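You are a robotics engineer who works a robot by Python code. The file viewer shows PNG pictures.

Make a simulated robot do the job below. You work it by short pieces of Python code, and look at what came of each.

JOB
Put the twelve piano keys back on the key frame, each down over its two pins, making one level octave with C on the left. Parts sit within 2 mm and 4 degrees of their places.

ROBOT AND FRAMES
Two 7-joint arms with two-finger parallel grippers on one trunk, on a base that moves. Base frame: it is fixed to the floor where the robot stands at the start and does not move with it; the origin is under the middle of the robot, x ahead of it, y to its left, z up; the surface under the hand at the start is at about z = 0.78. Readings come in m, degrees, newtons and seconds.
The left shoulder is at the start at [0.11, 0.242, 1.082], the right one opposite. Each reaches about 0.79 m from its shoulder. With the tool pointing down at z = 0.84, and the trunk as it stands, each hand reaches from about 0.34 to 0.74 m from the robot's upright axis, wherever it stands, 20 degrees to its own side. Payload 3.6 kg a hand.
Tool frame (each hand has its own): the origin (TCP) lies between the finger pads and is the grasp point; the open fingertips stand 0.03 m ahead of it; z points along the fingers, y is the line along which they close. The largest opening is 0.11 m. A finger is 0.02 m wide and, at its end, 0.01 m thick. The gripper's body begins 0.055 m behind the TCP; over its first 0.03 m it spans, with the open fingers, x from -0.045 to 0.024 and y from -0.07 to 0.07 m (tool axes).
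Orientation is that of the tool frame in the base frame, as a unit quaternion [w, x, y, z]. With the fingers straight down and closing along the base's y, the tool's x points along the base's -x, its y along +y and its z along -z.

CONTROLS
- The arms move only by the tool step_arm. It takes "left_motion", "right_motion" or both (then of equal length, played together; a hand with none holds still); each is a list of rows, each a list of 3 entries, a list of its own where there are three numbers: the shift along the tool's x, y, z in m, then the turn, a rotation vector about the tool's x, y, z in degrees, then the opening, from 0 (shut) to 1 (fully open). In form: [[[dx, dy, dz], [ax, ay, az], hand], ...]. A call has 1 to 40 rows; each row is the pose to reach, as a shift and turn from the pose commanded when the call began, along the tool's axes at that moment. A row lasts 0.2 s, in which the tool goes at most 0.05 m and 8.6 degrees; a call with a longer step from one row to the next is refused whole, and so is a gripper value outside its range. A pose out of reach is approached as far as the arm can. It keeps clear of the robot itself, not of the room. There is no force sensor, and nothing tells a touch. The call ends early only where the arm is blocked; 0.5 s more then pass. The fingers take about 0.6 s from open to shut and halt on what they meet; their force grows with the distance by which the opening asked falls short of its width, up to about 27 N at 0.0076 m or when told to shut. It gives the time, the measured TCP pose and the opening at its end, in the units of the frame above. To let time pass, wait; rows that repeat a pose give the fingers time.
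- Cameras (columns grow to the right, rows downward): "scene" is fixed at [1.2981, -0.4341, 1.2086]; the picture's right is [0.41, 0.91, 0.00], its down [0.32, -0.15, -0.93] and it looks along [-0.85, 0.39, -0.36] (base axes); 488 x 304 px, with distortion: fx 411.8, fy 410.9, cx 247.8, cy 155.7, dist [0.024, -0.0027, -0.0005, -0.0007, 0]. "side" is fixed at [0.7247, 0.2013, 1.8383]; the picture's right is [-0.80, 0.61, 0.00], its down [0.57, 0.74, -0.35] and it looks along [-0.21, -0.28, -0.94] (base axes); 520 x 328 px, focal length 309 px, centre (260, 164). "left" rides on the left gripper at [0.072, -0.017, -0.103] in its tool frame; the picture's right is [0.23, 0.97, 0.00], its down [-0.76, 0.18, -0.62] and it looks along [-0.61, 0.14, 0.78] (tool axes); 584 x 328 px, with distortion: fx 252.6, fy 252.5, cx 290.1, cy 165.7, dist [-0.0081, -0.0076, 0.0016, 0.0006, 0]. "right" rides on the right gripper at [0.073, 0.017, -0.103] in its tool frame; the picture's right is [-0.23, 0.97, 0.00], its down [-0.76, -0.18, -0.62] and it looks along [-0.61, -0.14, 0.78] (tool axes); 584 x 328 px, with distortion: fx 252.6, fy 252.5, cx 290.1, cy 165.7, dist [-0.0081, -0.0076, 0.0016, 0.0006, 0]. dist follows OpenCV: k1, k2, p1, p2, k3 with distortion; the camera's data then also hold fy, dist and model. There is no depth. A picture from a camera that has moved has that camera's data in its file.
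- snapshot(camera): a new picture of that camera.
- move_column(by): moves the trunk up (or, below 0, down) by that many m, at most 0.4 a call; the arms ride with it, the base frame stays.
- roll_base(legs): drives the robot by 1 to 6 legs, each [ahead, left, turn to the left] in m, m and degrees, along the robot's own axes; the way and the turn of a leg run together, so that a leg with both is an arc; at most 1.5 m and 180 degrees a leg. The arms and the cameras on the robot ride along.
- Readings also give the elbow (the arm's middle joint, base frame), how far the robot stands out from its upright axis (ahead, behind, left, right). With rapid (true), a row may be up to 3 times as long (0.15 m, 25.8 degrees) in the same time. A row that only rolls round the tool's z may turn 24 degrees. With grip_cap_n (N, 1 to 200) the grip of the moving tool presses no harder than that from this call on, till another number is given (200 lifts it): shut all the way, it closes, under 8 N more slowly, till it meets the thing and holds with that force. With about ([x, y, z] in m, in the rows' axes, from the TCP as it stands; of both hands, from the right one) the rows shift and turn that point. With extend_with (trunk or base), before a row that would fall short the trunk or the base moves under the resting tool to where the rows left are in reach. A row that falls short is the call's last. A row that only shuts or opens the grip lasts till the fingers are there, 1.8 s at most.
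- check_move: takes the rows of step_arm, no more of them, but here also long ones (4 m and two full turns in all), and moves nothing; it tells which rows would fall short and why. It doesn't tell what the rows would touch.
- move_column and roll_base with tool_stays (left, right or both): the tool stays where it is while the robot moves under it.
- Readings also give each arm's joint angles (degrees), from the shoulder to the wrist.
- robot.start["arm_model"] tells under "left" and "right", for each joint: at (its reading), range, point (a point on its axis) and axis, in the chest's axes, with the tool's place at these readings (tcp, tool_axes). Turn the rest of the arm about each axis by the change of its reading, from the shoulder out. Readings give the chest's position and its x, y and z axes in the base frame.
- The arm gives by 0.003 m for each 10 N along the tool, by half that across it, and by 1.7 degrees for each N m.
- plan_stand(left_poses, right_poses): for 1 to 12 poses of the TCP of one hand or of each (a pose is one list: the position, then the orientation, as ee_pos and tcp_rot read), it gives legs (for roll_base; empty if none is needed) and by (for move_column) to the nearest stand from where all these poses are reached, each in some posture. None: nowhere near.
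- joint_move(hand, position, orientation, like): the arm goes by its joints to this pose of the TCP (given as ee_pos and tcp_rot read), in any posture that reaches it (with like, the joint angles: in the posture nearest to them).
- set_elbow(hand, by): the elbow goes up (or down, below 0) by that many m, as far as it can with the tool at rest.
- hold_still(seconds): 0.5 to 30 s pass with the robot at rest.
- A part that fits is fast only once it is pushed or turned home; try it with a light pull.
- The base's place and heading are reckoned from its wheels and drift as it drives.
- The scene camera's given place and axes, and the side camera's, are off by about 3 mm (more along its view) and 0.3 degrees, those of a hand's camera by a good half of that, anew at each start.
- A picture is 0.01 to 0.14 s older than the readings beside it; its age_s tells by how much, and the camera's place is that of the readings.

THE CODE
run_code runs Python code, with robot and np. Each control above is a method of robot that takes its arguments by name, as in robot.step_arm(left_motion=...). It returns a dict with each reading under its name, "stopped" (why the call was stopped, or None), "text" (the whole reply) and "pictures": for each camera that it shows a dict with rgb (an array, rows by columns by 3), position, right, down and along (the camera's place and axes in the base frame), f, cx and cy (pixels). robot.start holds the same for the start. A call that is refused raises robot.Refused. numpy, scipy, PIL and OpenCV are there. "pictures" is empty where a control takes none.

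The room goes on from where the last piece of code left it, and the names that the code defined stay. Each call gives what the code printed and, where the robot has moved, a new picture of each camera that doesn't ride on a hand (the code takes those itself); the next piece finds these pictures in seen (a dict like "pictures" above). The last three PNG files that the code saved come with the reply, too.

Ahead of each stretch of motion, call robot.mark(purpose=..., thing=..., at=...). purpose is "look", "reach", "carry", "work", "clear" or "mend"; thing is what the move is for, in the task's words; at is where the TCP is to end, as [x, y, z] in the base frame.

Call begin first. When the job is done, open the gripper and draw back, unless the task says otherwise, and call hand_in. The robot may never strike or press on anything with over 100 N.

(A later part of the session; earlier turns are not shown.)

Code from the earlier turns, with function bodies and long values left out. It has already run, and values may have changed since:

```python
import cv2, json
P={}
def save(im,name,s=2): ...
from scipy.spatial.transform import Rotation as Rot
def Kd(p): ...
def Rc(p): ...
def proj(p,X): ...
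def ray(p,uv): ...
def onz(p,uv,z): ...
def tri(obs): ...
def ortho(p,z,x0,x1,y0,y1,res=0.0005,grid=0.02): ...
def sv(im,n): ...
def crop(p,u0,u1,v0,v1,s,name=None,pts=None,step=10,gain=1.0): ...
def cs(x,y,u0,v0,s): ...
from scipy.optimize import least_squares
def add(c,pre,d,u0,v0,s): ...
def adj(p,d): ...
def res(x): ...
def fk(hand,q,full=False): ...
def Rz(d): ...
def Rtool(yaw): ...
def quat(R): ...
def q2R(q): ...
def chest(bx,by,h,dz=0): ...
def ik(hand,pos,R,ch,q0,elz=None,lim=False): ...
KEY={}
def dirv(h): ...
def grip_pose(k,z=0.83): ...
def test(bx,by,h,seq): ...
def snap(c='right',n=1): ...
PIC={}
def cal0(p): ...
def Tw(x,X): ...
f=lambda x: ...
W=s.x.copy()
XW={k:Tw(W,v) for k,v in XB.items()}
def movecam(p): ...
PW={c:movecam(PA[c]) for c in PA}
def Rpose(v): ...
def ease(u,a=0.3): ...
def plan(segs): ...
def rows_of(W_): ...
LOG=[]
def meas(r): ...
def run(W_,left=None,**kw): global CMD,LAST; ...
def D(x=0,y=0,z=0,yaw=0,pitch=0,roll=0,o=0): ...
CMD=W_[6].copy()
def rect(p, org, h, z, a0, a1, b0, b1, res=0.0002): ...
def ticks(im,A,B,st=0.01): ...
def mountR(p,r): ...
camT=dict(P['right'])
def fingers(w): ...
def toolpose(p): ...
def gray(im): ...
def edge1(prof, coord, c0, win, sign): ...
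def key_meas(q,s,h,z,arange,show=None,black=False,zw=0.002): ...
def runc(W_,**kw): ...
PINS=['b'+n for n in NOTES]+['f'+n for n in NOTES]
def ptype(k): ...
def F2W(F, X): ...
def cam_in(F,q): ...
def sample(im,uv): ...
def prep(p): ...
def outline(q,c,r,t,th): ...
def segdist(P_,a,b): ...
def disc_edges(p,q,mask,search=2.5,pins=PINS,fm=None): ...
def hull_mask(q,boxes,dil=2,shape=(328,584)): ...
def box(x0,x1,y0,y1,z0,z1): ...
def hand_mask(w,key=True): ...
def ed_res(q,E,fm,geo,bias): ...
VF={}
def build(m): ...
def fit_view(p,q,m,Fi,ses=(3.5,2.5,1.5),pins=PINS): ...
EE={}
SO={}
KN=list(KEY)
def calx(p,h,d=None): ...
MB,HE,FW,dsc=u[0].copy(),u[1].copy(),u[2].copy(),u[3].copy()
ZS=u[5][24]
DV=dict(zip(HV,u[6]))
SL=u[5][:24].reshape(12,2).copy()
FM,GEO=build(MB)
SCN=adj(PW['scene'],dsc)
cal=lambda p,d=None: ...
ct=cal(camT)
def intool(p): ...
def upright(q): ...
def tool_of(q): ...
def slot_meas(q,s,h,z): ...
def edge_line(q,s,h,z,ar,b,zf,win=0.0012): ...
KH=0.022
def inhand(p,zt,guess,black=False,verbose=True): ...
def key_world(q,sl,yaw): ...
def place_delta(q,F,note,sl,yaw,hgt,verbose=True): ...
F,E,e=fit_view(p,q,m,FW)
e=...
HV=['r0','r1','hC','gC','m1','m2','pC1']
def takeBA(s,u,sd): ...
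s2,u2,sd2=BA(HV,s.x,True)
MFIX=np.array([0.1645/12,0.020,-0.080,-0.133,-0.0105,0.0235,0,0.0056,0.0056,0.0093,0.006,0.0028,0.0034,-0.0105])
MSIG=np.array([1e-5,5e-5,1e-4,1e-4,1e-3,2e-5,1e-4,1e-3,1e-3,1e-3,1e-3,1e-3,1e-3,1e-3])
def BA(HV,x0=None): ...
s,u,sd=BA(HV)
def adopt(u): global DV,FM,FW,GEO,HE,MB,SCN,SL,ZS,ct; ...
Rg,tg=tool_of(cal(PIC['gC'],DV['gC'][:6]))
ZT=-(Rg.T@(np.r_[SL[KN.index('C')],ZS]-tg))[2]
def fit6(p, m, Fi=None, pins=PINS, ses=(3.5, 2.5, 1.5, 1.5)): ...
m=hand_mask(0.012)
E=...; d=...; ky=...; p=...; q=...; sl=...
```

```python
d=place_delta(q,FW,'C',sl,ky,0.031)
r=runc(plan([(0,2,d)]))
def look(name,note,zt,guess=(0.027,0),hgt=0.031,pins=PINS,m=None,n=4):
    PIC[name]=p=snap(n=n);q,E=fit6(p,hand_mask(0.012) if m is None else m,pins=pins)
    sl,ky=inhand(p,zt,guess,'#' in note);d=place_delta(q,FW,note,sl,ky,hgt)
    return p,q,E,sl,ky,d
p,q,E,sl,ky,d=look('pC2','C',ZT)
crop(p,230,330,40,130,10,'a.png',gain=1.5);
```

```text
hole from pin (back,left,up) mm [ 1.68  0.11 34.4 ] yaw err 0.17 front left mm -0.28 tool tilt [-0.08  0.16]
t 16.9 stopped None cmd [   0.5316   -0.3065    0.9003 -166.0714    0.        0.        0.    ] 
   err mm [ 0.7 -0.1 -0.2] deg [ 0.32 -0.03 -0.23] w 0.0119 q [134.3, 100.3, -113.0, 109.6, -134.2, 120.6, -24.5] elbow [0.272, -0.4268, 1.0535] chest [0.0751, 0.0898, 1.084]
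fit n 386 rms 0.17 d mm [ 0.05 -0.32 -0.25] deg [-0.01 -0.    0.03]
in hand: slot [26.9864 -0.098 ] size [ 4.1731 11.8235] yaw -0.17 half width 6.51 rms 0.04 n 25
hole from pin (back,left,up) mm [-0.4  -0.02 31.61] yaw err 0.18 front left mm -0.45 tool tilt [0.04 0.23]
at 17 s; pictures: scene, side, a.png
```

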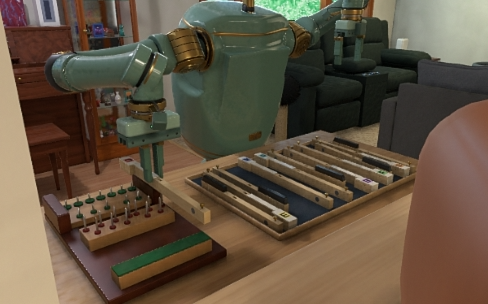

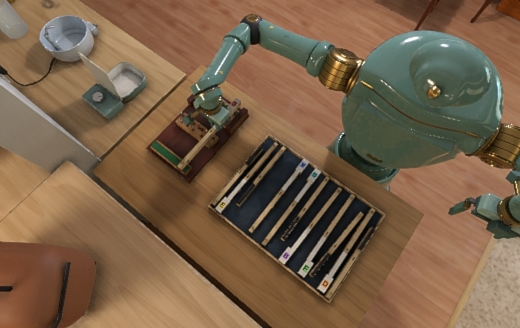

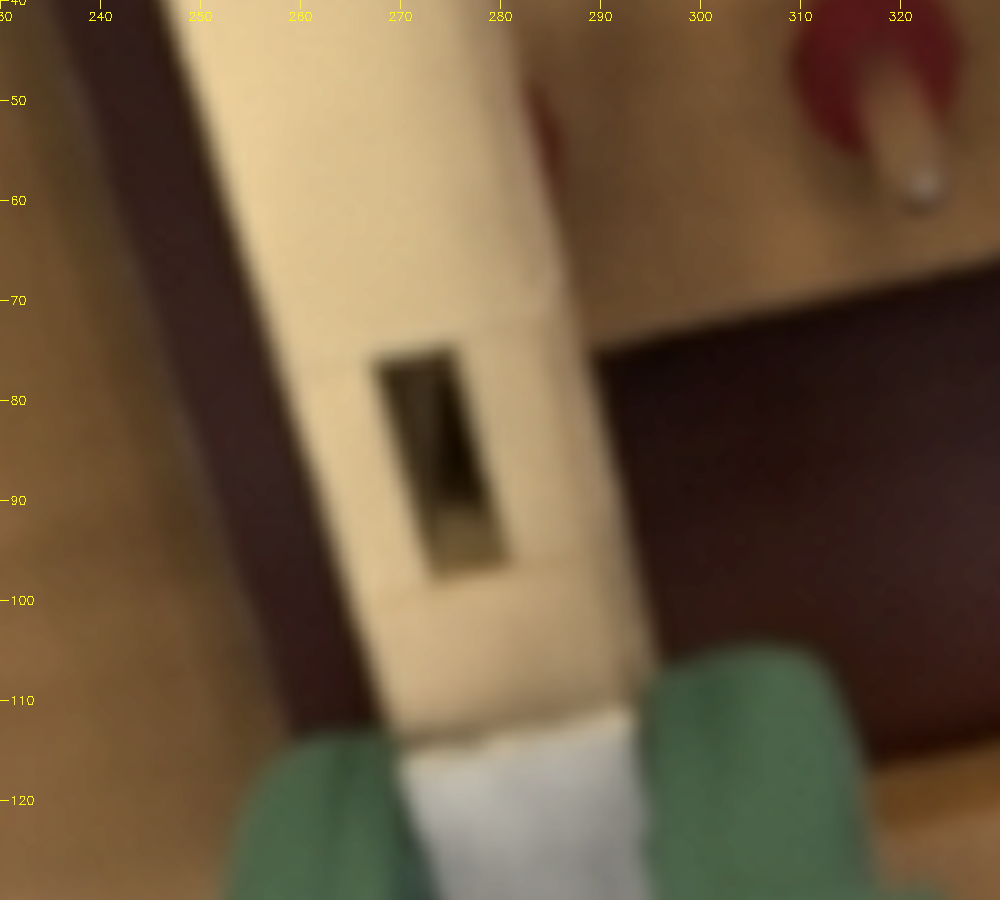

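```python
d=place_delta(q,FW,'C',sl,ky,0.010);d[:2]*=0.6
r=runc(plan([(0,2,d*[1,1,0,1,1,1,1]),(0,6,d*[0,0,1,0,0,0,0])]))
p,q,E,sl,ky,d=look('pC3','C',ZT)
crop(p,200,480,0,210,5,'a.png',gain=1.4);
```

```text
hole from pin (back,left,up) mm [-0.4  -0.02 31.61] yaw err 0.18 front left mm -0.45 tool tilt [0.04 0.23]
t 18.3 stopped None cmd [   0.5318   -0.3064    0.8787 -166.2545    0.        0.        0.    ] 
   err mm [-1.  -0.4 -0.4] deg [-0.08 -0.38 -0.3 ] w 0.0119 q [133.2, 100.5, -115.9, 109.6, -132.3, 115.0, -21.0] elbow [0.2681, -0.4317, 1.0511] chest [0.0751, 0.0898, 1.084]
fit n 318 rms 0.19 d mm [0.78 0.23 0.32] deg [ 0.02 -0.06  0.07]
in hand: slot [26.9915 -0.1271] size [ 4.2514 11.8323] yaw -0.16 half width 6.55 rms 0.04 n 25
hole from pin (back,left,up) mm [-0.4   0.22 10.13] yaw err -0.33 front left mm 0.99 tool tilt [-0.05  0.22]
at 18 s; pictures: scene, side, a.png
```

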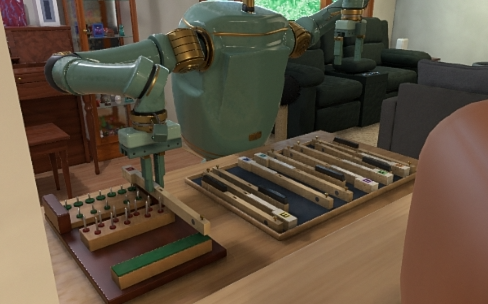

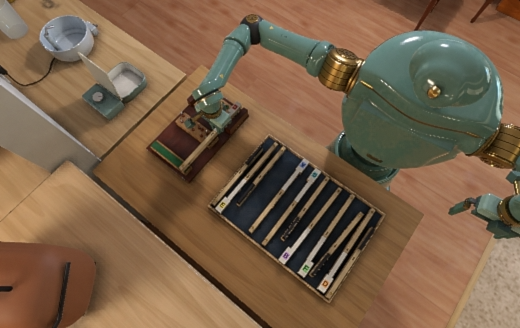

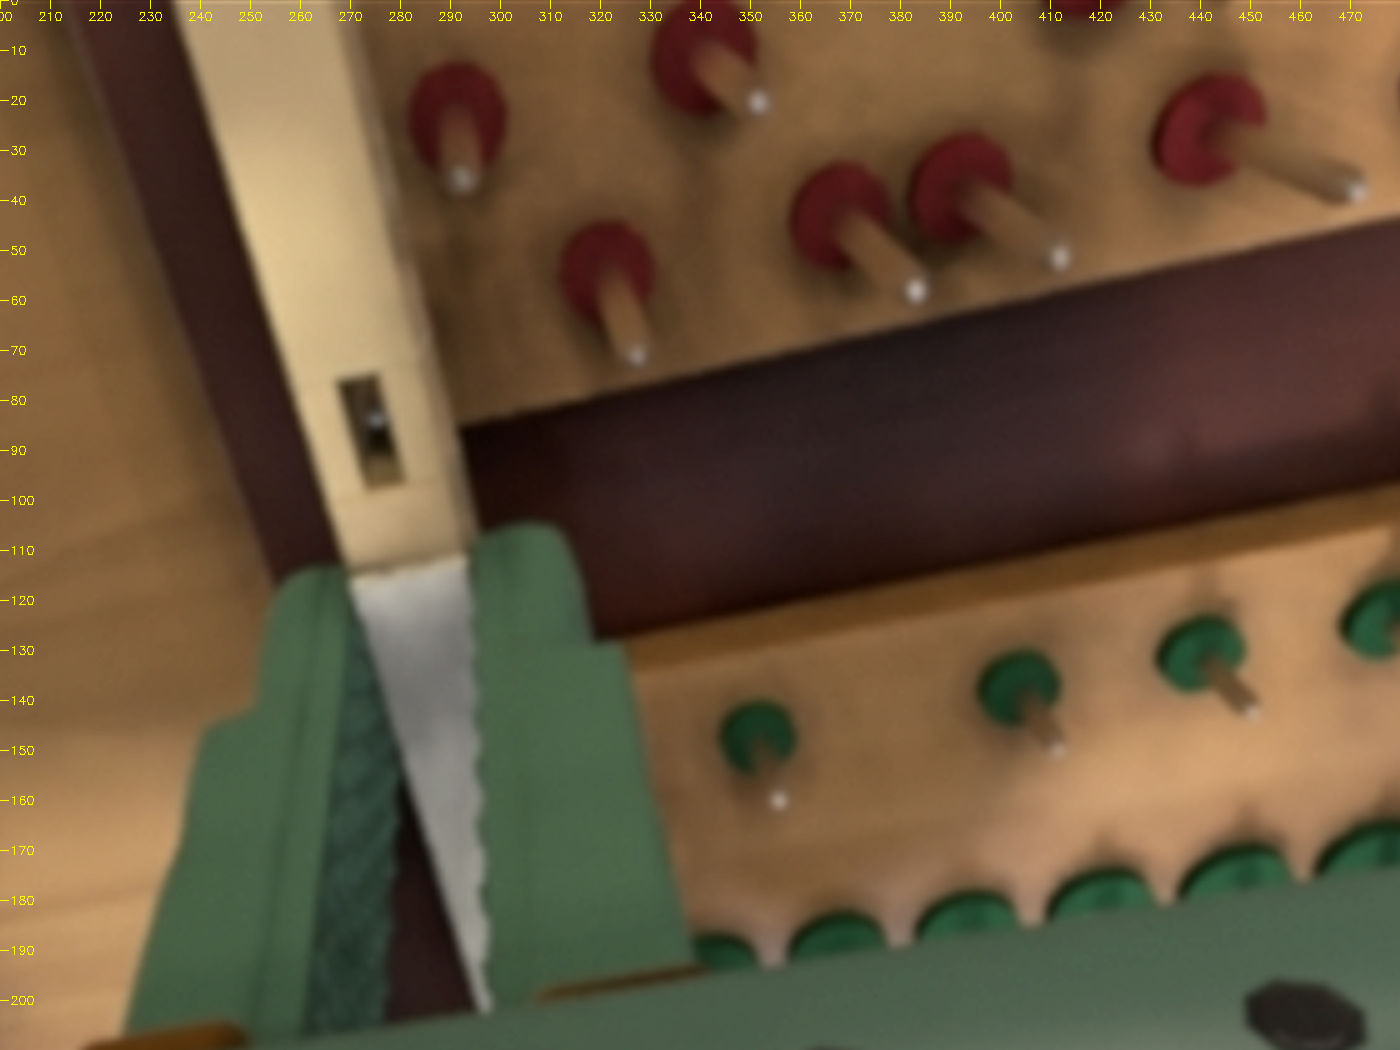

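```python
d=place_delta(q,FW,'C',sl,ky,0.0003);d[3]*=0.8
r=runc(plan([(0,1.5,d*[1,1,0,1,1,1,1]),(0,4,d*[0,0,1,0,0,0,0])]))
p,q,E,sl,ky,d=look('pC4','C',ZT)
crop(p,200,480,0,210,5,'a.png',gain=1.4);
crop(snap('scene',4),90,230,150,260,10,'b.png',gain=1.3);
```

```text
hole from pin (back,left,up) mm [-0.4   0.22 10.13] yaw err -0.33 front left mm 0.99 tool tilt [-0.05  0.22]
t 19.4 stopped None cmd [   0.5323   -0.3066    0.8689 -165.9895    0.        0.        0.    ] 
   err mm [0.1 0.9 0.2] deg [-0.   -0.13 -0.1 ] w 0.0119 q [132.7, 100.5, -117.1, 109.5, -131.4, 112.5, -19.9] elbow [0.2675, -0.4264, 1.053] chest [0.0751, 0.0897, 1.084]
fit n 280 rms 0.20 d mm [-0.53  0.55 -0.71] deg [-0.02 -0.06  0.06]
in hand: slot [27.0153 -0.1233] size [ 4.5341 11.7228] yaw -0.20 half width 6.56 rms 0.06 n 25
hole from pin (back,left,up) mm [-0.18  0.51  1.1 ] yaw err -0.13 front left mm 0.81 tool tilt [-0.    0.09]
at 19 s; pictures: scene, side, a.png, b.png
```

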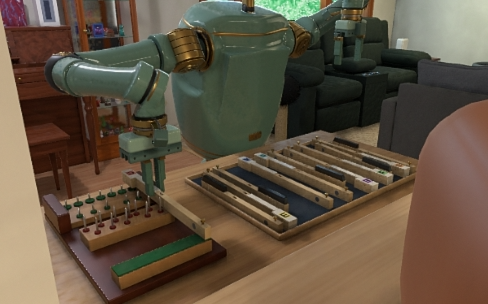

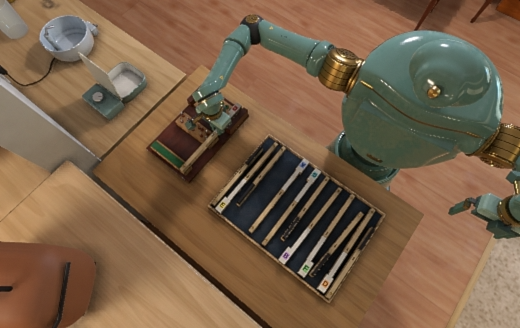

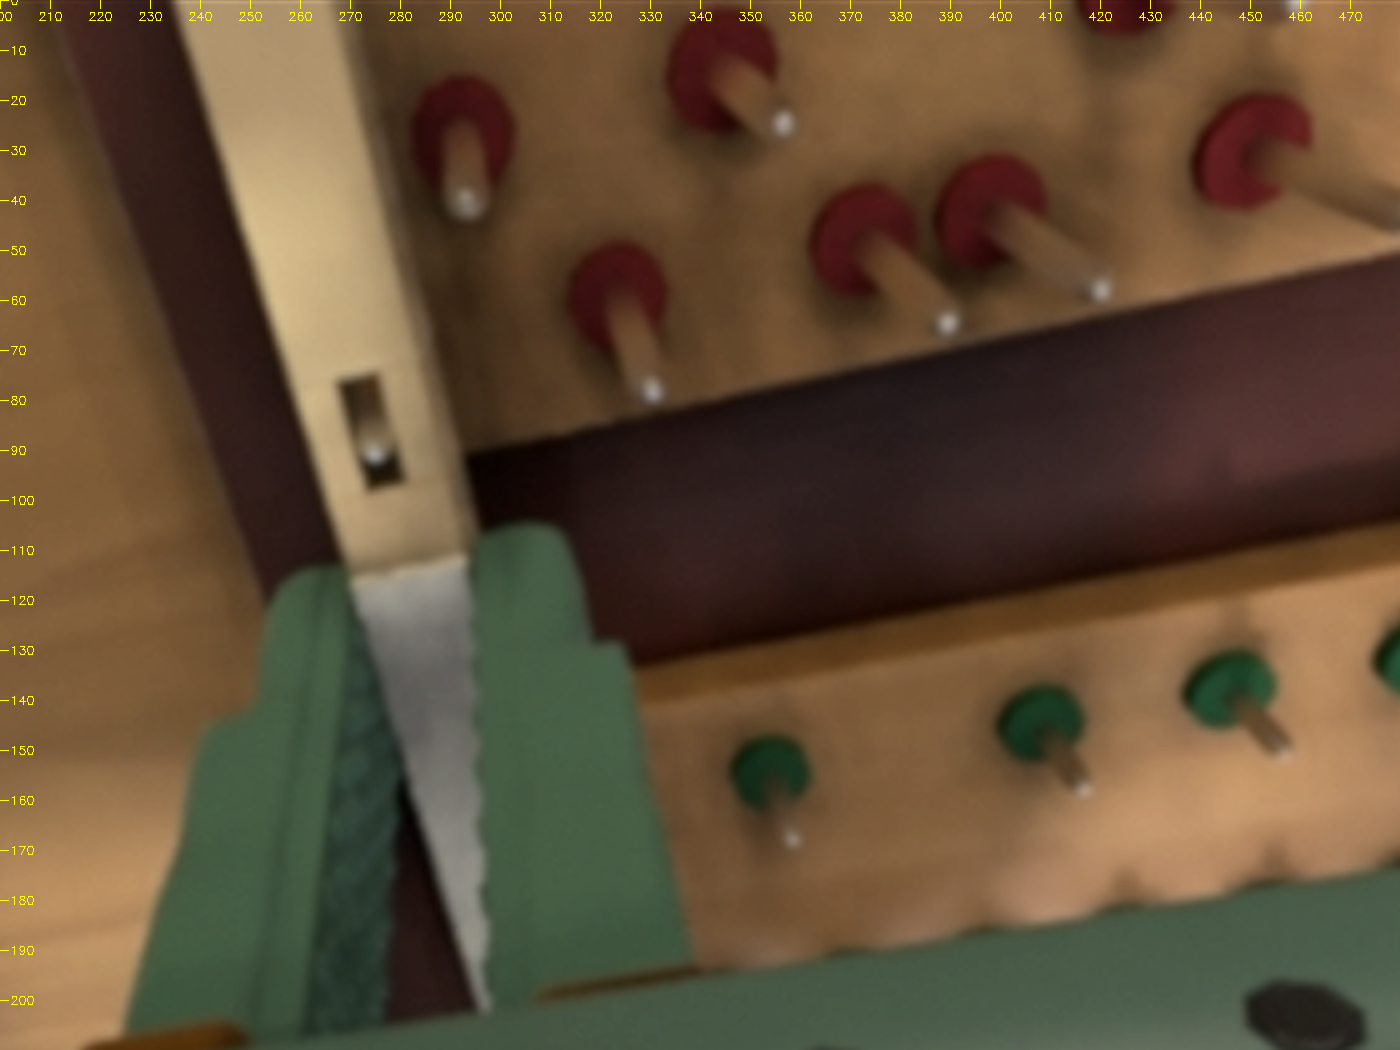

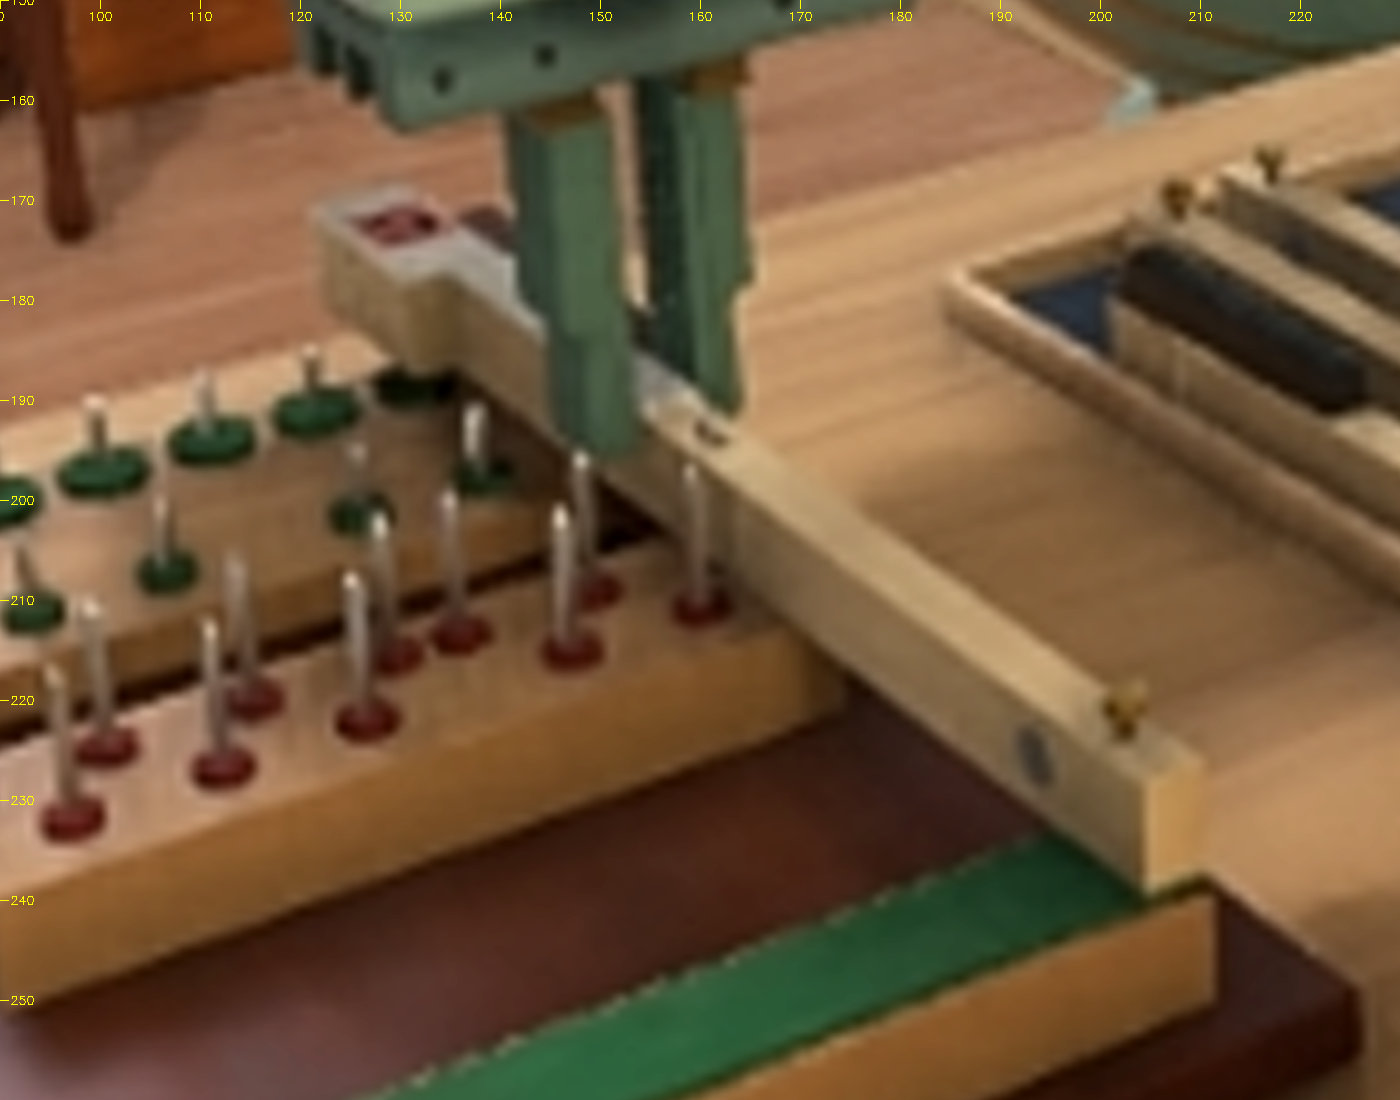

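```python
def actual(q):
    R,t=tool_of(q);x=-R[:,0];yaw=np.degrees(np.arctan2(x[1],x[0]));yaw+=360*np.round((CMD[3]-yaw)/360)
    e=np.degrees(Rot.from_matrix(Rtool(yaw).T@R).as_rotvec());return np.array([*t,yaw,e[1],e[0],CMD[6]])
for n,l in zip(['m2','pC1','pC2','pC3','pC4'],LOG[-5:]):
    q,E=fit6(PIC[n],hand_mask(0.012));e=actual(q)-l[0];print(n,np.round(e[:3]*1e3,2),np.round(e[3:6],2),l[2])
robot.mark(purpose='clear',thing='C key',at=[float(CMD[0]),float(CMD[1]),0.92])
w=CMD.copy();w[6]=0.018
r=run(w)
PIC['rC']=p=snap(n=4);q,E=fit6(p,hand_mask(0.018))
qf=cam_in(FW,q)
s1,sz=slot_meas(qf,FM['bC'][:2],0,KH);print((s1-FM['bC'][:2])*1e3,sz)
e=edge_line(qf,s1,0,KH,np.r_[np.arange(-0.085,-0.02,0.005),np.arange(-0.012,0.036,0.004)],0.0064,lambda a:0.002 if a<-0.016 else 0);print(np.round(e[:,1]*1e3,2))
crop(p,200,480,0,210,5,'a.png',gain=1.4);
crop(snap('scene',4),90,230,150,260,10,'b.png',gain=1.3);
```

```text
fit n 349 rms 0.19 d mm [-0.35  0.55  1.2 ] deg [-0.    0.05  0.03]
m2 [-0.83 -0.71 -0.57] [-0.14 -0.11  0.16] [130.2, 98.8, -101.0, 109.2, -137.2, 132.3, -30.3]
fit n 403 rms 0.19 d mm [ 0.91 -0.8  -1.03] deg [ 0.01 -0.12  0.05]
pC1 [ 0.59 -0.04 -1.13] [ 0.12 -0.08 -0.16] [134.5, 99.7, -112.9, 109.0, -134.1, 121.1, -24.9]
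fit n 386 rms 0.17 d mm [ 0.05 -0.32 -0.25] deg [-0.01 -0.    0.03]
pC2 [ 0.11 -0.21 -0.58] [ 0.3   0.04 -0.23] [134.3, 100.3, -113.0, 109.6, -134.2, 120.6, -24.5]
fit n 318 rms 0.19 d mm [0.78 0.23 0.32] deg [ 0.02 -0.06  0.07]
pC3 [-0.16  0.18 -0.4 ] [-0.04 -0.05 -0.22] [133.2, 100.5, -115.9, 109.6, -132.3, 115.0, -21.0]
fit n 280 rms 0.20 d mm [-0.53  0.55 -0.71] deg [-0.02 -0.06  0.06]
pC4 [-0.51  0.56  0.37] [-0.07 -0.   -0.09] [132.7, 100.5, -117.1, 109.5, -131.4, 112.5, -19.9]
t 19.9 stopped None cmd [   0.5323   -0.3066    0.8689 -165.9895    0.        0.        0.018 ] 
   err mm [-1.   0.6  1.8] deg [-0.   -0.13 -0.1 ] w 0.0179 q [132.6, 100.5, -117.2, 109.6, -131.4, 112.4, -19.7] elbow [0.2675, -0.4264, 1.053] chest [0.0751, 0.0898, 1.084]
fit n 271 rms 0.17 d mm [-1.21  0.87 -0.22] deg [-0.03 -0.02 -0.04]
[0.0423 0.2527] (np.float64(0.004642147513151656), np.float64(0.011561440599341648))
[6.66 6.83 6.77 6.77 6.81 6.76 6.79 6.69 6.66 6.67 6.5  6.59 6.56 6.59 6.52 6.53 6.5  6.48 6.55 6.47 6.52 6.47 6.47 6.43 6.42]
at 20 s; pictures: scene, side, a.png, b.png
```

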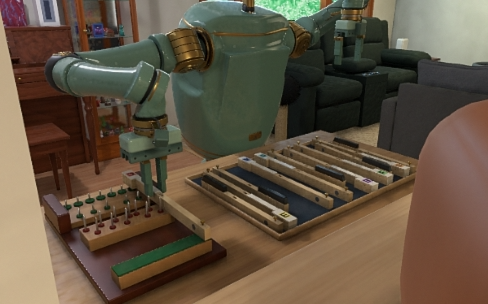

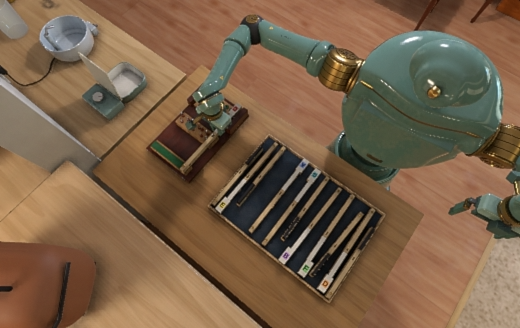

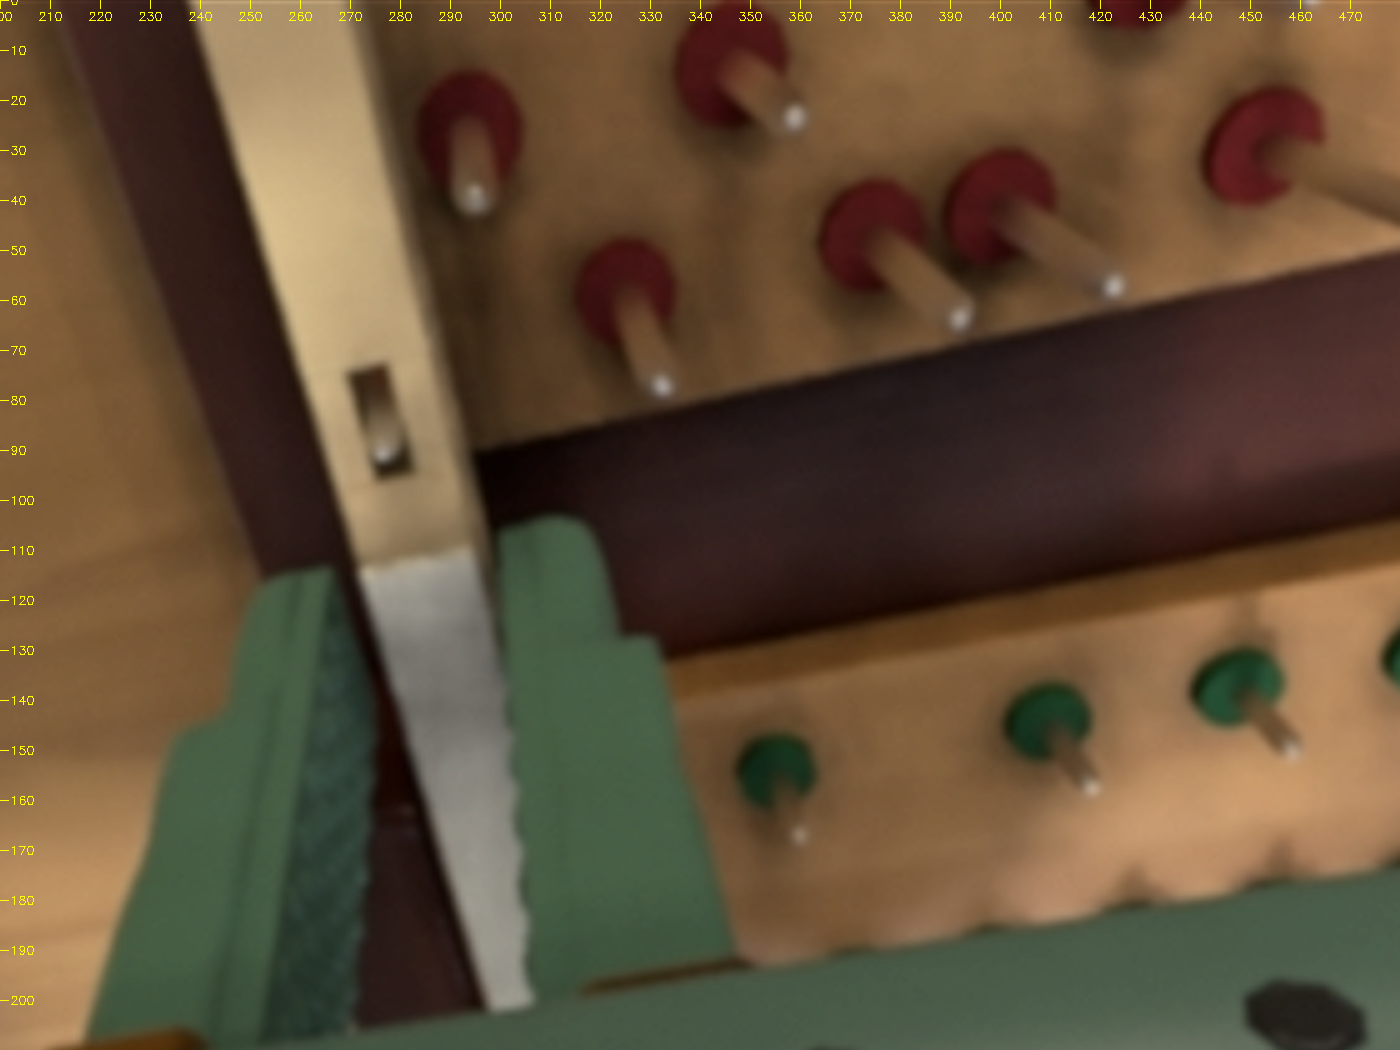

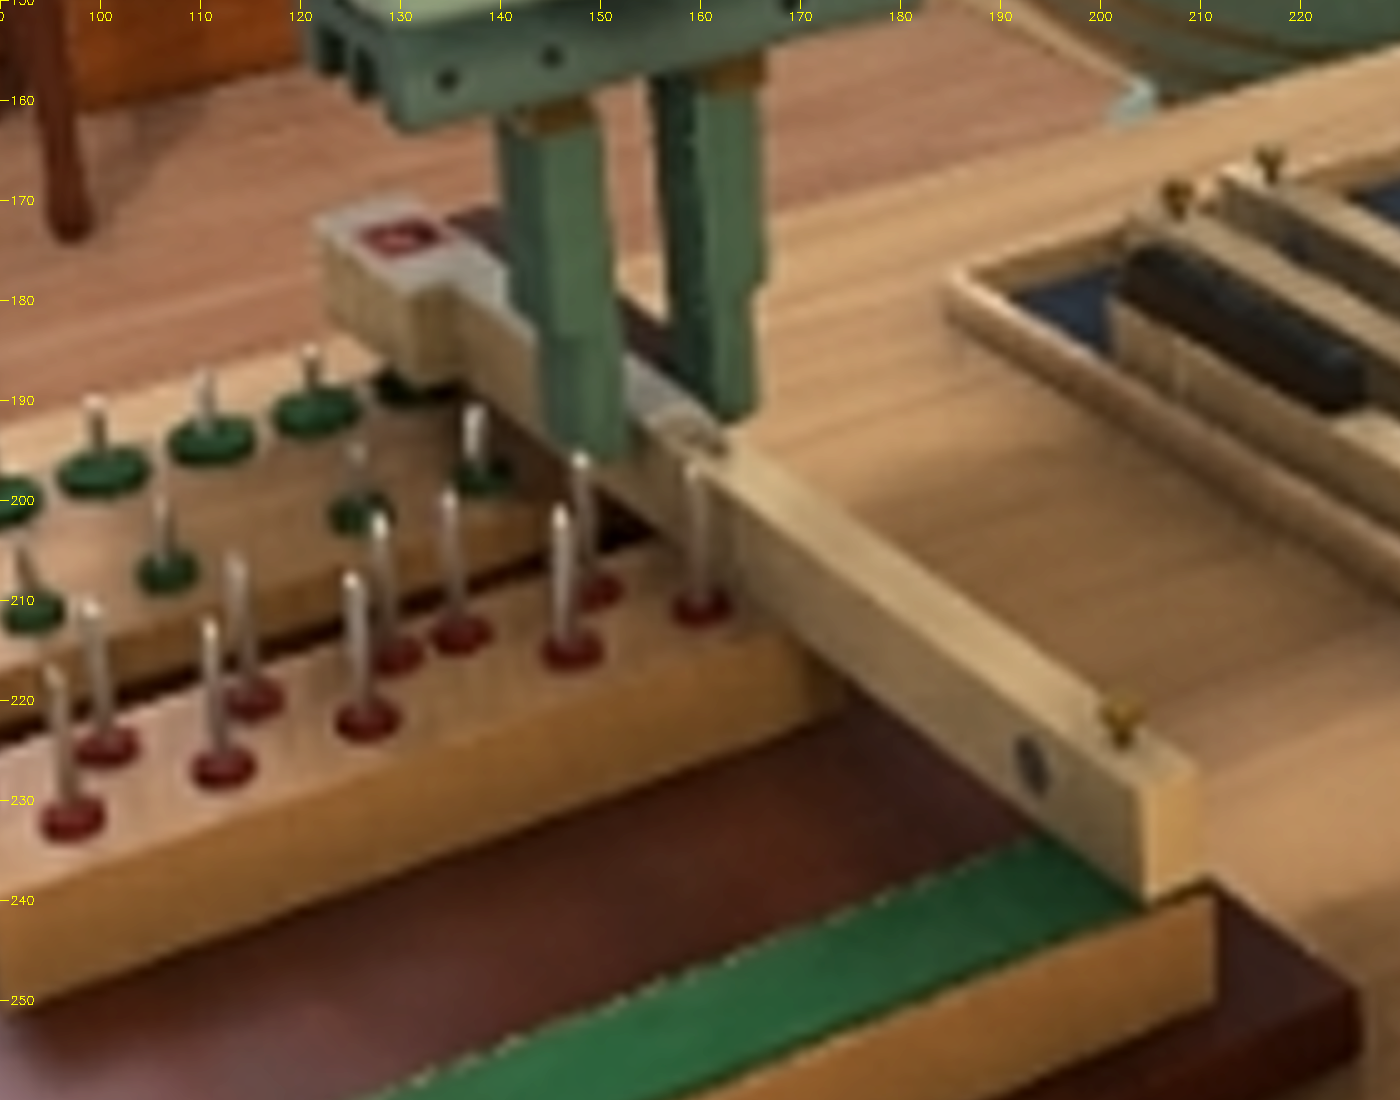

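```python
for j,k in enumerate(KN):
    if k!='k4': KEY[k]['s']=SL[j].copy()
KEY['k4']['s']=KEY['k4']['s']+(SL[KN.index('F')]-XW['s_F'][:2])
def goff(k): return 0.049 if k[0]=='k' else 0.025
def gyaw(h): return h-180
MAXROT=12.0
def travel(tgt,up,zc,down_rows=5,rot=None):
    d=tgt-CMD;dist=np.linalg.norm(d[:2])
    n=int(np.ceil(max(dist/0.7/0.046,abs(d[3])/0.7/(rot or MAXROT),5)))
    nu=4
    segs=[(0,nu,D(z=up)),(nu-1,nu-1+n,d*[1,1,0,1,1,1,1]),(nu-2,nu+n*0.3,D(z=zc-CMD[2]-up)),(nu-1+n-down_rows+1,nu+n,D(z=tgt[2]-zc))]
    return plan(segs)
def to_key(k,name,up=0.04):
    h=KEY[k]['h'];g=np.r_[KEY[k]['s'],0]-dirv(h)*goff(k)
    hz=0.872 if k[0]=='k' else 0.866
    tgt=np.array([g[0],g[1],hz,gyaw(h),0,0,0.020])
    robot.mark(purpose='reach',thing=name,at=[float(g[0]),float(g[1]),0.838 if k[0]=='k' else 0.829])
    W_=travel(tgt,up,max(CMD[2]+up,0.915))
    return runc(W_)
def see_key(k,n=3):
    PIC['h'+k]=p=snap(n=n);q=cal(p);bl=k[0]=='k'
    ar=np.arange(-0.027,0.03,0.003) if bl else np.arange(-0.04,0.036,0.004)
    s_,h_,off=key_meas(q,KEY[k]['s'],KEY[k]['h'],ZS,ar,True,black=bl)
    print('vs earlier',np.round((s_-KEY[k]['s'])*1e3,1),round(h_-KEY[k]['h'],2))
    im,A,B=rect(q,s_,h_,ZS,-0.12,0.05,-0.06,0.06,0.0002);im=np.clip(im*1.4,0,255).astype(np.uint8)
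    for b in(-0.02,-0.01,0.01,0.02):
        c=int((B[0]-b)/0.0002);cv2.line(im,(c,int((A[0]+goff(k)-0.01)/0.0002)),(c,int((A[0]+goff(k)+0.01)/0.0002)),(255,0,0),1)
    sv(ticks(im,A,B),'a.png')
    return q,s_,h_
try:
    r=to_key('D','D key')
except robot.Refused as e:
    print('refused',e);MAXROT=8.4;r=to_key('D','D key')
q,s_,h_=see_key('D')
```

```text
refused row 9 steps farther than a row can; nothing moved
t 27.3 stopped None cmd [ 0.4702  0.2894  0.866  13.8755  0.      0.      0.02  ] 
   err mm [-0.9  0.3 -1. ] deg [0.15 0.04 0.34] w 0.0191 q [114.2, -1.2, -110.1, 74.6, -100.2, 87.8, -127.3] elbow [0.4507, 0.0111, 1.1313] chest [0.0729, 0.0884, 1.0908]
slot [0.4451 0.2831] size 4.08 x 11.56 stick width 13.53 centre off -0.16 h 193.82 rms 0.09 n 19
vs earlier [-0.9 -0.2] -0.06
at 27 s; pictures: scene, side, a.png
```

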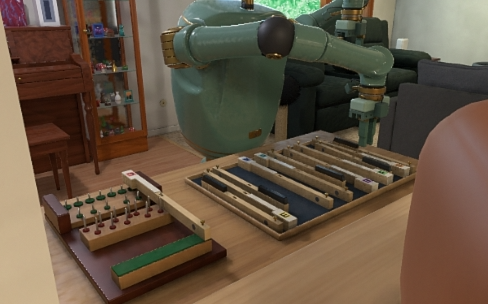

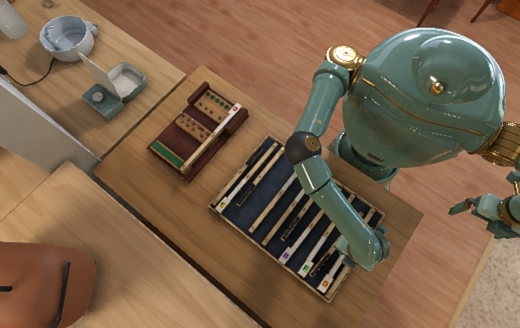

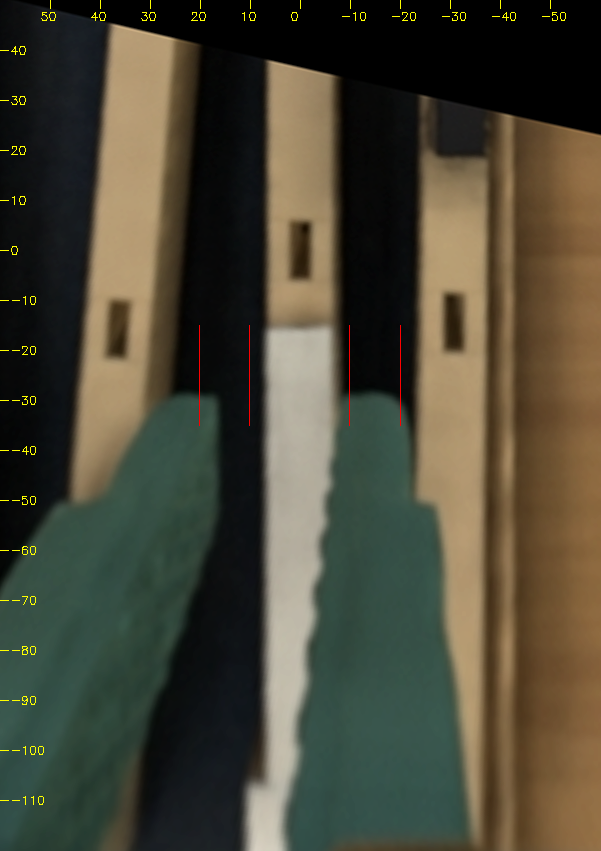

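```python
def ease(u,a=0.22):
    u=np.clip(u,0,1);v=1/(1-a)
    return np.where(u<a,v*u*u/(2*a),np.where(u>1-a,1-v*(1-u)**2/(2*a),v*(u-a/2)))
def travel(tgt,up,zc,late=False):
    d=tgt-CMD;dist=np.linalg.norm(d[:2])
    n=int(np.ceil(max(dist/0.78/0.04,abs(d[3])/0.78/8.4,7)));nu=4
    e=nu-1+n
    dn=(e-2,e+2) if late else (e-4,e+1)
    segs=[(0,nu,D(z=up)),(nu-1,e,d*[1,1,0,1,1,1,0]),(nu-1,nu+2,D(o=d[6])),(nu-2,nu+min(n*0.3,5),D(z=zc-CMD[2]-up)),(*dn,D(z=tgt[2]-zc))]
    return plan(segs)
def grasp(k,q,s_,h_,depth):
    # depth: TCP height over the stick's top
    tp=actual(q);g=np.r_[s_,0]-dirv(h_)*goff(k)
    yaw=gyaw(h_);yaw+=360*np.round((tp[3]-yaw)/360)
    d=np.array([g[0],g[1],ZS+depth,yaw,0,0,CMD[6]])-tp;d[4:7]=0
    d[2]=0.5*(d[2]+(ZS+depth+0.0004-CMD[2]))
    W_=plan([(0,2,d*[1,1,0,1,1,1,1]),(0,5,d*[0,0,1,0,0,0,0])])
    w=W_[-1].copy();w[6]=0
    r=runc(np.vstack([W_,W_[-1],w]))
    PIC['g'+k]=p=snap(n=3);tp=actual(cal(p))
    z=np.mean([CMD[2]-0.0004,tp[2],r['right_ee_pos'][2]]);zt=ZS-z
    print('z cmd/cam/read',CMD[2],tp[2],r['right_ee_pos'][2],'zt',zt,'width',r['right_width'])
    sl,ky=inhand(p,zt,[goff(k)+0.001,0],k[0]=='k')
    return zt,sl,ky,r
HOFF=D(0.0002,0,-0.0008,0.1)   # actual minus commanded pose at the frame
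def carry(name,note,sl,ky,hgt=0.035,pitch=0):
    yaw=FW[3]-180-ky
    R=Rpose([0,0,0,yaw,pitch,0,0]);t=F2W(FW,FM['b'+note])+[0,0,hgt]-R@np.diag([1.,-1,-1])@(sl-[0,0,KH])
    tgt=np.array([*t,yaw,pitch,0,0])-HOFF
    robot.mark(purpose='carry',thing=name,at=[float(t[0]),float(t[1]),float(t[2]-hgt)])
    return runc(travel(tgt,0.05,tgt[2]+0.022,late=True))
zt,sl,ky,r=grasp('D',q,s_,h_,0.022)
assert 0.0105<r['right_width']<0.0135 and abs(sl[1])<0.001
r=carry('D key','D',sl,ky)
p,q,E,sl,ky,d=look('pD1','D',zt,sl[:2]);print(actual(q)-CMD)
crop(p,160,560,0,210,4,'a.png',pts=[e[2] for e in E],gain=1.3);
```

```text
t 29.1 stopped None cmd [ 0.4696  0.2895  0.8292 13.6132  0.      0.      0.    ] 
   err mm [-1.5  1.6  0.6] deg [ 0.05 -0.13 -0.1 ] w 0.0122 q [110.1, -1.7, -111.6, 73.6, -102.1, 84.1, -124.9] elbow [0.4502, 0.0143, 1.1075] chest [0.0729, 0.0884, 1.0907]
z cmd/cam/read 0.8291821192530651 0.8290435390515878 0.8298 zt -0.02221502119676244 width 0.0122
in hand: slot [25.6091 -0.0427] size [ 4.292  11.7977] yaw 0.22 half width 6.51 rms 0.05 n 25
Traceback (most recent call last):
  File "code31", line 35, in <module>
    r=carry('D key','D',sl,ky)
  File "code31", line 32, in carry
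    return runc(travel(tgt,0.05,tgt[2]+0.022,late=True))
  File "code15", line 47, in runc
    if 'every row is in reach' not in t: raise RuntimeError(t)
                                         ^^^^^^^^^^^^^^^^^^^^^
RuntimeError: right hand would fall short: row 31 (row 31: joint 7 at its end (1 is at the shoulder); short by 0.005 m and 203.0 degrees; another posture of the arm reaches the last pose; with extend_with the robot looks for a place from which the rows are in reach)
at 29 s; pictures: scene, side
```

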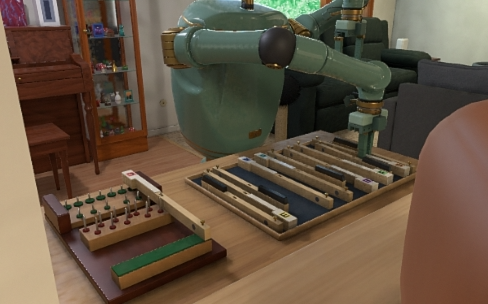

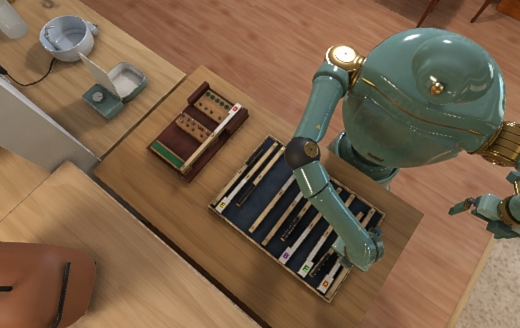

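```python
def rows_of(W_):
    R0=Rpose(CMD);rows=[];prev=np.zeros(3)
    for w in W_:
        rv=np.degrees(Rot.from_matrix(R0.T@Rpose(w)).as_rotvec());n=np.linalg.norm(rv)
        if n>90:
            alt=rv-360*rv/n
            if np.linalg.norm(alt-prev)<np.linalg.norm(rv-prev): rv=alt
        prev=rv
        rows.append([[float(a) for a in R0.T@(w[:3]-CMD[:3])],[float(a) for a in rv],float(np.clip(w[6]/0.11,0,1))])
    return rows
r=carry('D key','D',sl,-0.05)
p,q,E,sl,ky,d=look('pD1','D',zt,sl[:2]);print(actual(q)-CMD)
crop(p,160,560,0,210,4,'a.png',pts=[e[2] for e in E],gain=1.3);
```

```text
t 36.0 stopped None cmd [   0.5398   -0.3329    0.9037 -166.1765    0.        0.        0.    ] 
   err mm [-0.8  0.9 -0.1] deg [-0.04  0.07 -0.35] w 0.0122 q [135.9, 100.9, -113.7, 104.6, -135.8, 121.7, -30.4] elbow [0.2651, -0.4268, 1.0548] chest [0.0744, 0.0893, 1.0857]
fit n 317 rms 0.18 d mm [ 0.33 -0.07 -1.86] deg [ 0.03 -0.07  0.01]
in hand: slot [25.3922 -0.0517] size [ 4.2055 11.9425] yaw 0.15 half width 6.47 rms 0.06 n 25
hole from pin (back,left,up) mm [-1.11  0.16 35.34] yaw err 0.13 front left mm -0.15 tool tilt [0.08 0.25]
[-0.0008  0.0001 -0.0005  0.0296  0.0788 -0.2475  0.    ]
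at 36 s; pictures: scene, side, a.png
```

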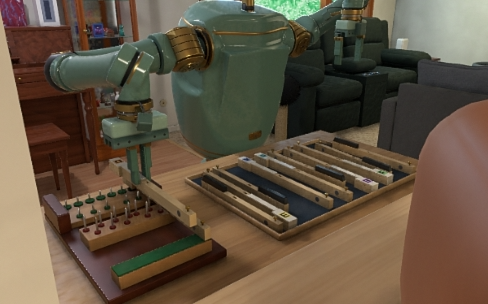

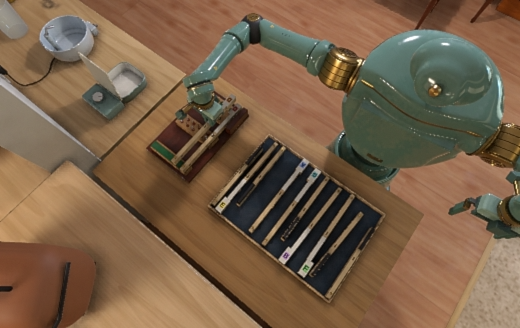

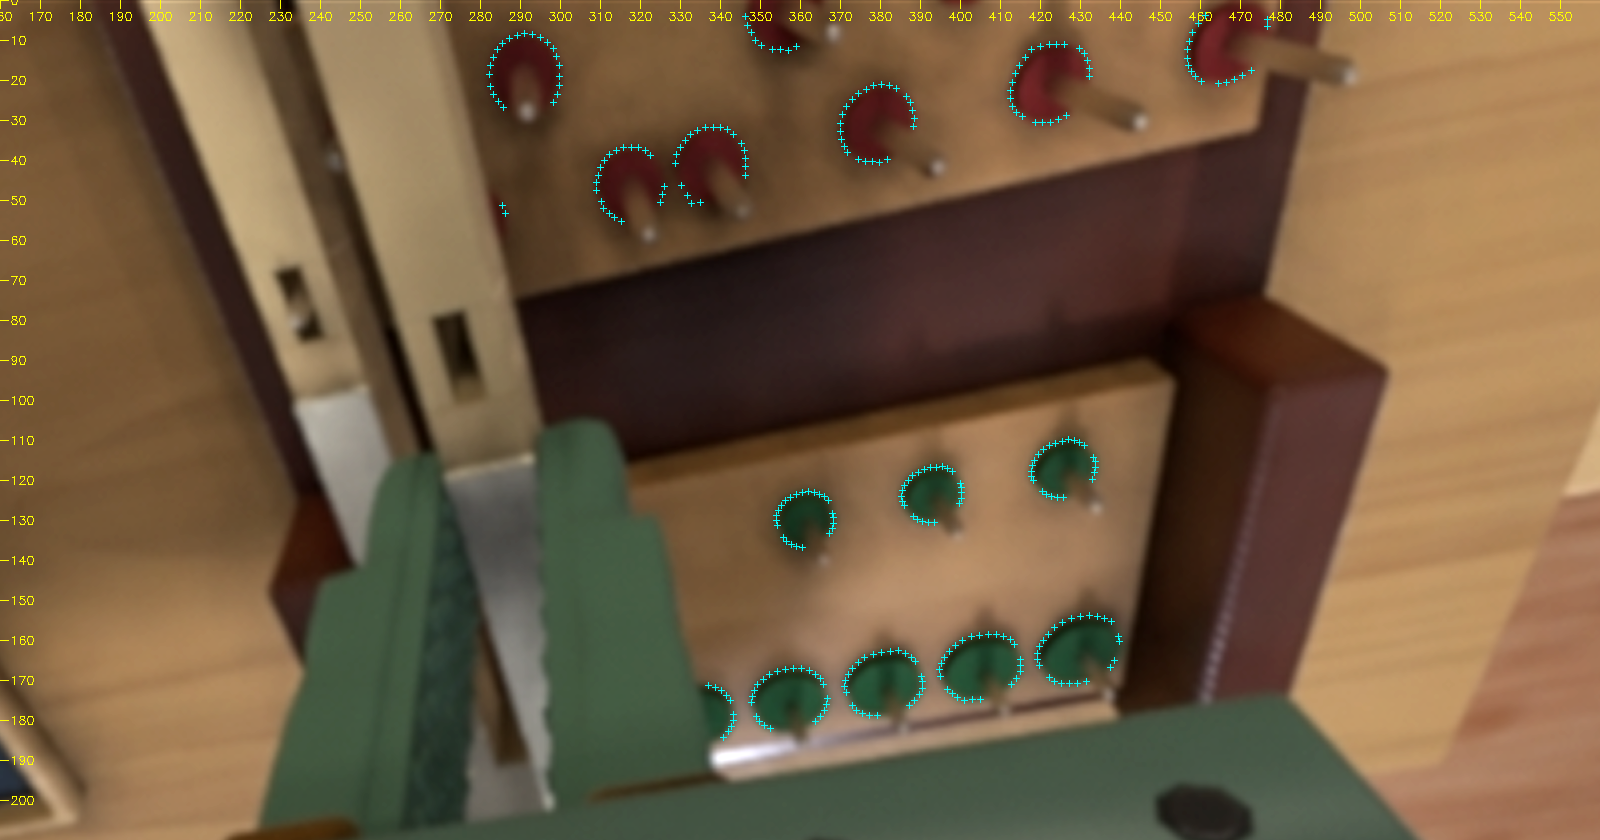

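```python
def thread(q,note,sl,ky,hgt=0.010,gy=0.8,n=6):
    d=place_delta(q,FW,note,sl,ky,hgt,False);d[3]*=gy
    return runc(plan([(0,1.2,d*[1,1,0,1,1,1,1]),(0.5,n,d*[0,0,1,0,0,0,0])]))
r=thread(q,'D',sl,ky,gy=0.5)
p,q,E,sl,ky,d=look('pD2','D',zt,sl[:2]);print(actual(q)-CMD)
crop(p,160,560,0,210,4,'a.png',gain=1.3);
```

```text
t 37.5 stopped None cmd [   0.5409   -0.3328    0.8784 -166.2421    0.        0.        0.    ] 
   err mm [-1.7  0.3 -0.4] deg [ 0.26 -0.01 -0.11] w 0.0122 q [134.7, 101.1, -117.4, 104.2, -132.8, 114.6, -26.9] elbow [0.2653, -0.4283, 1.0532] chest [0.0741, 0.0895, 1.0858]
fit n 258 rms 0.17 d mm [-0.31  0.74 -0.34] deg [ 0.09 -0.08 -0.03]
in hand: slot [26.9533 -0.0575] size [4.3748 9.0722] yaw 0.16 half width 6.49 rms 0.07 n 25
hole from pin (back,left,up) mm [ 1.32 -0.32  9.69] yaw err 0.27 front left mm -0.95 tool tilt [0.14 0.06]
[-0.001  -0.0005 -0.0008  0.2279  0.1363 -0.0598  0.    ]
at 38 s; pictures: scene, side, a.png
```

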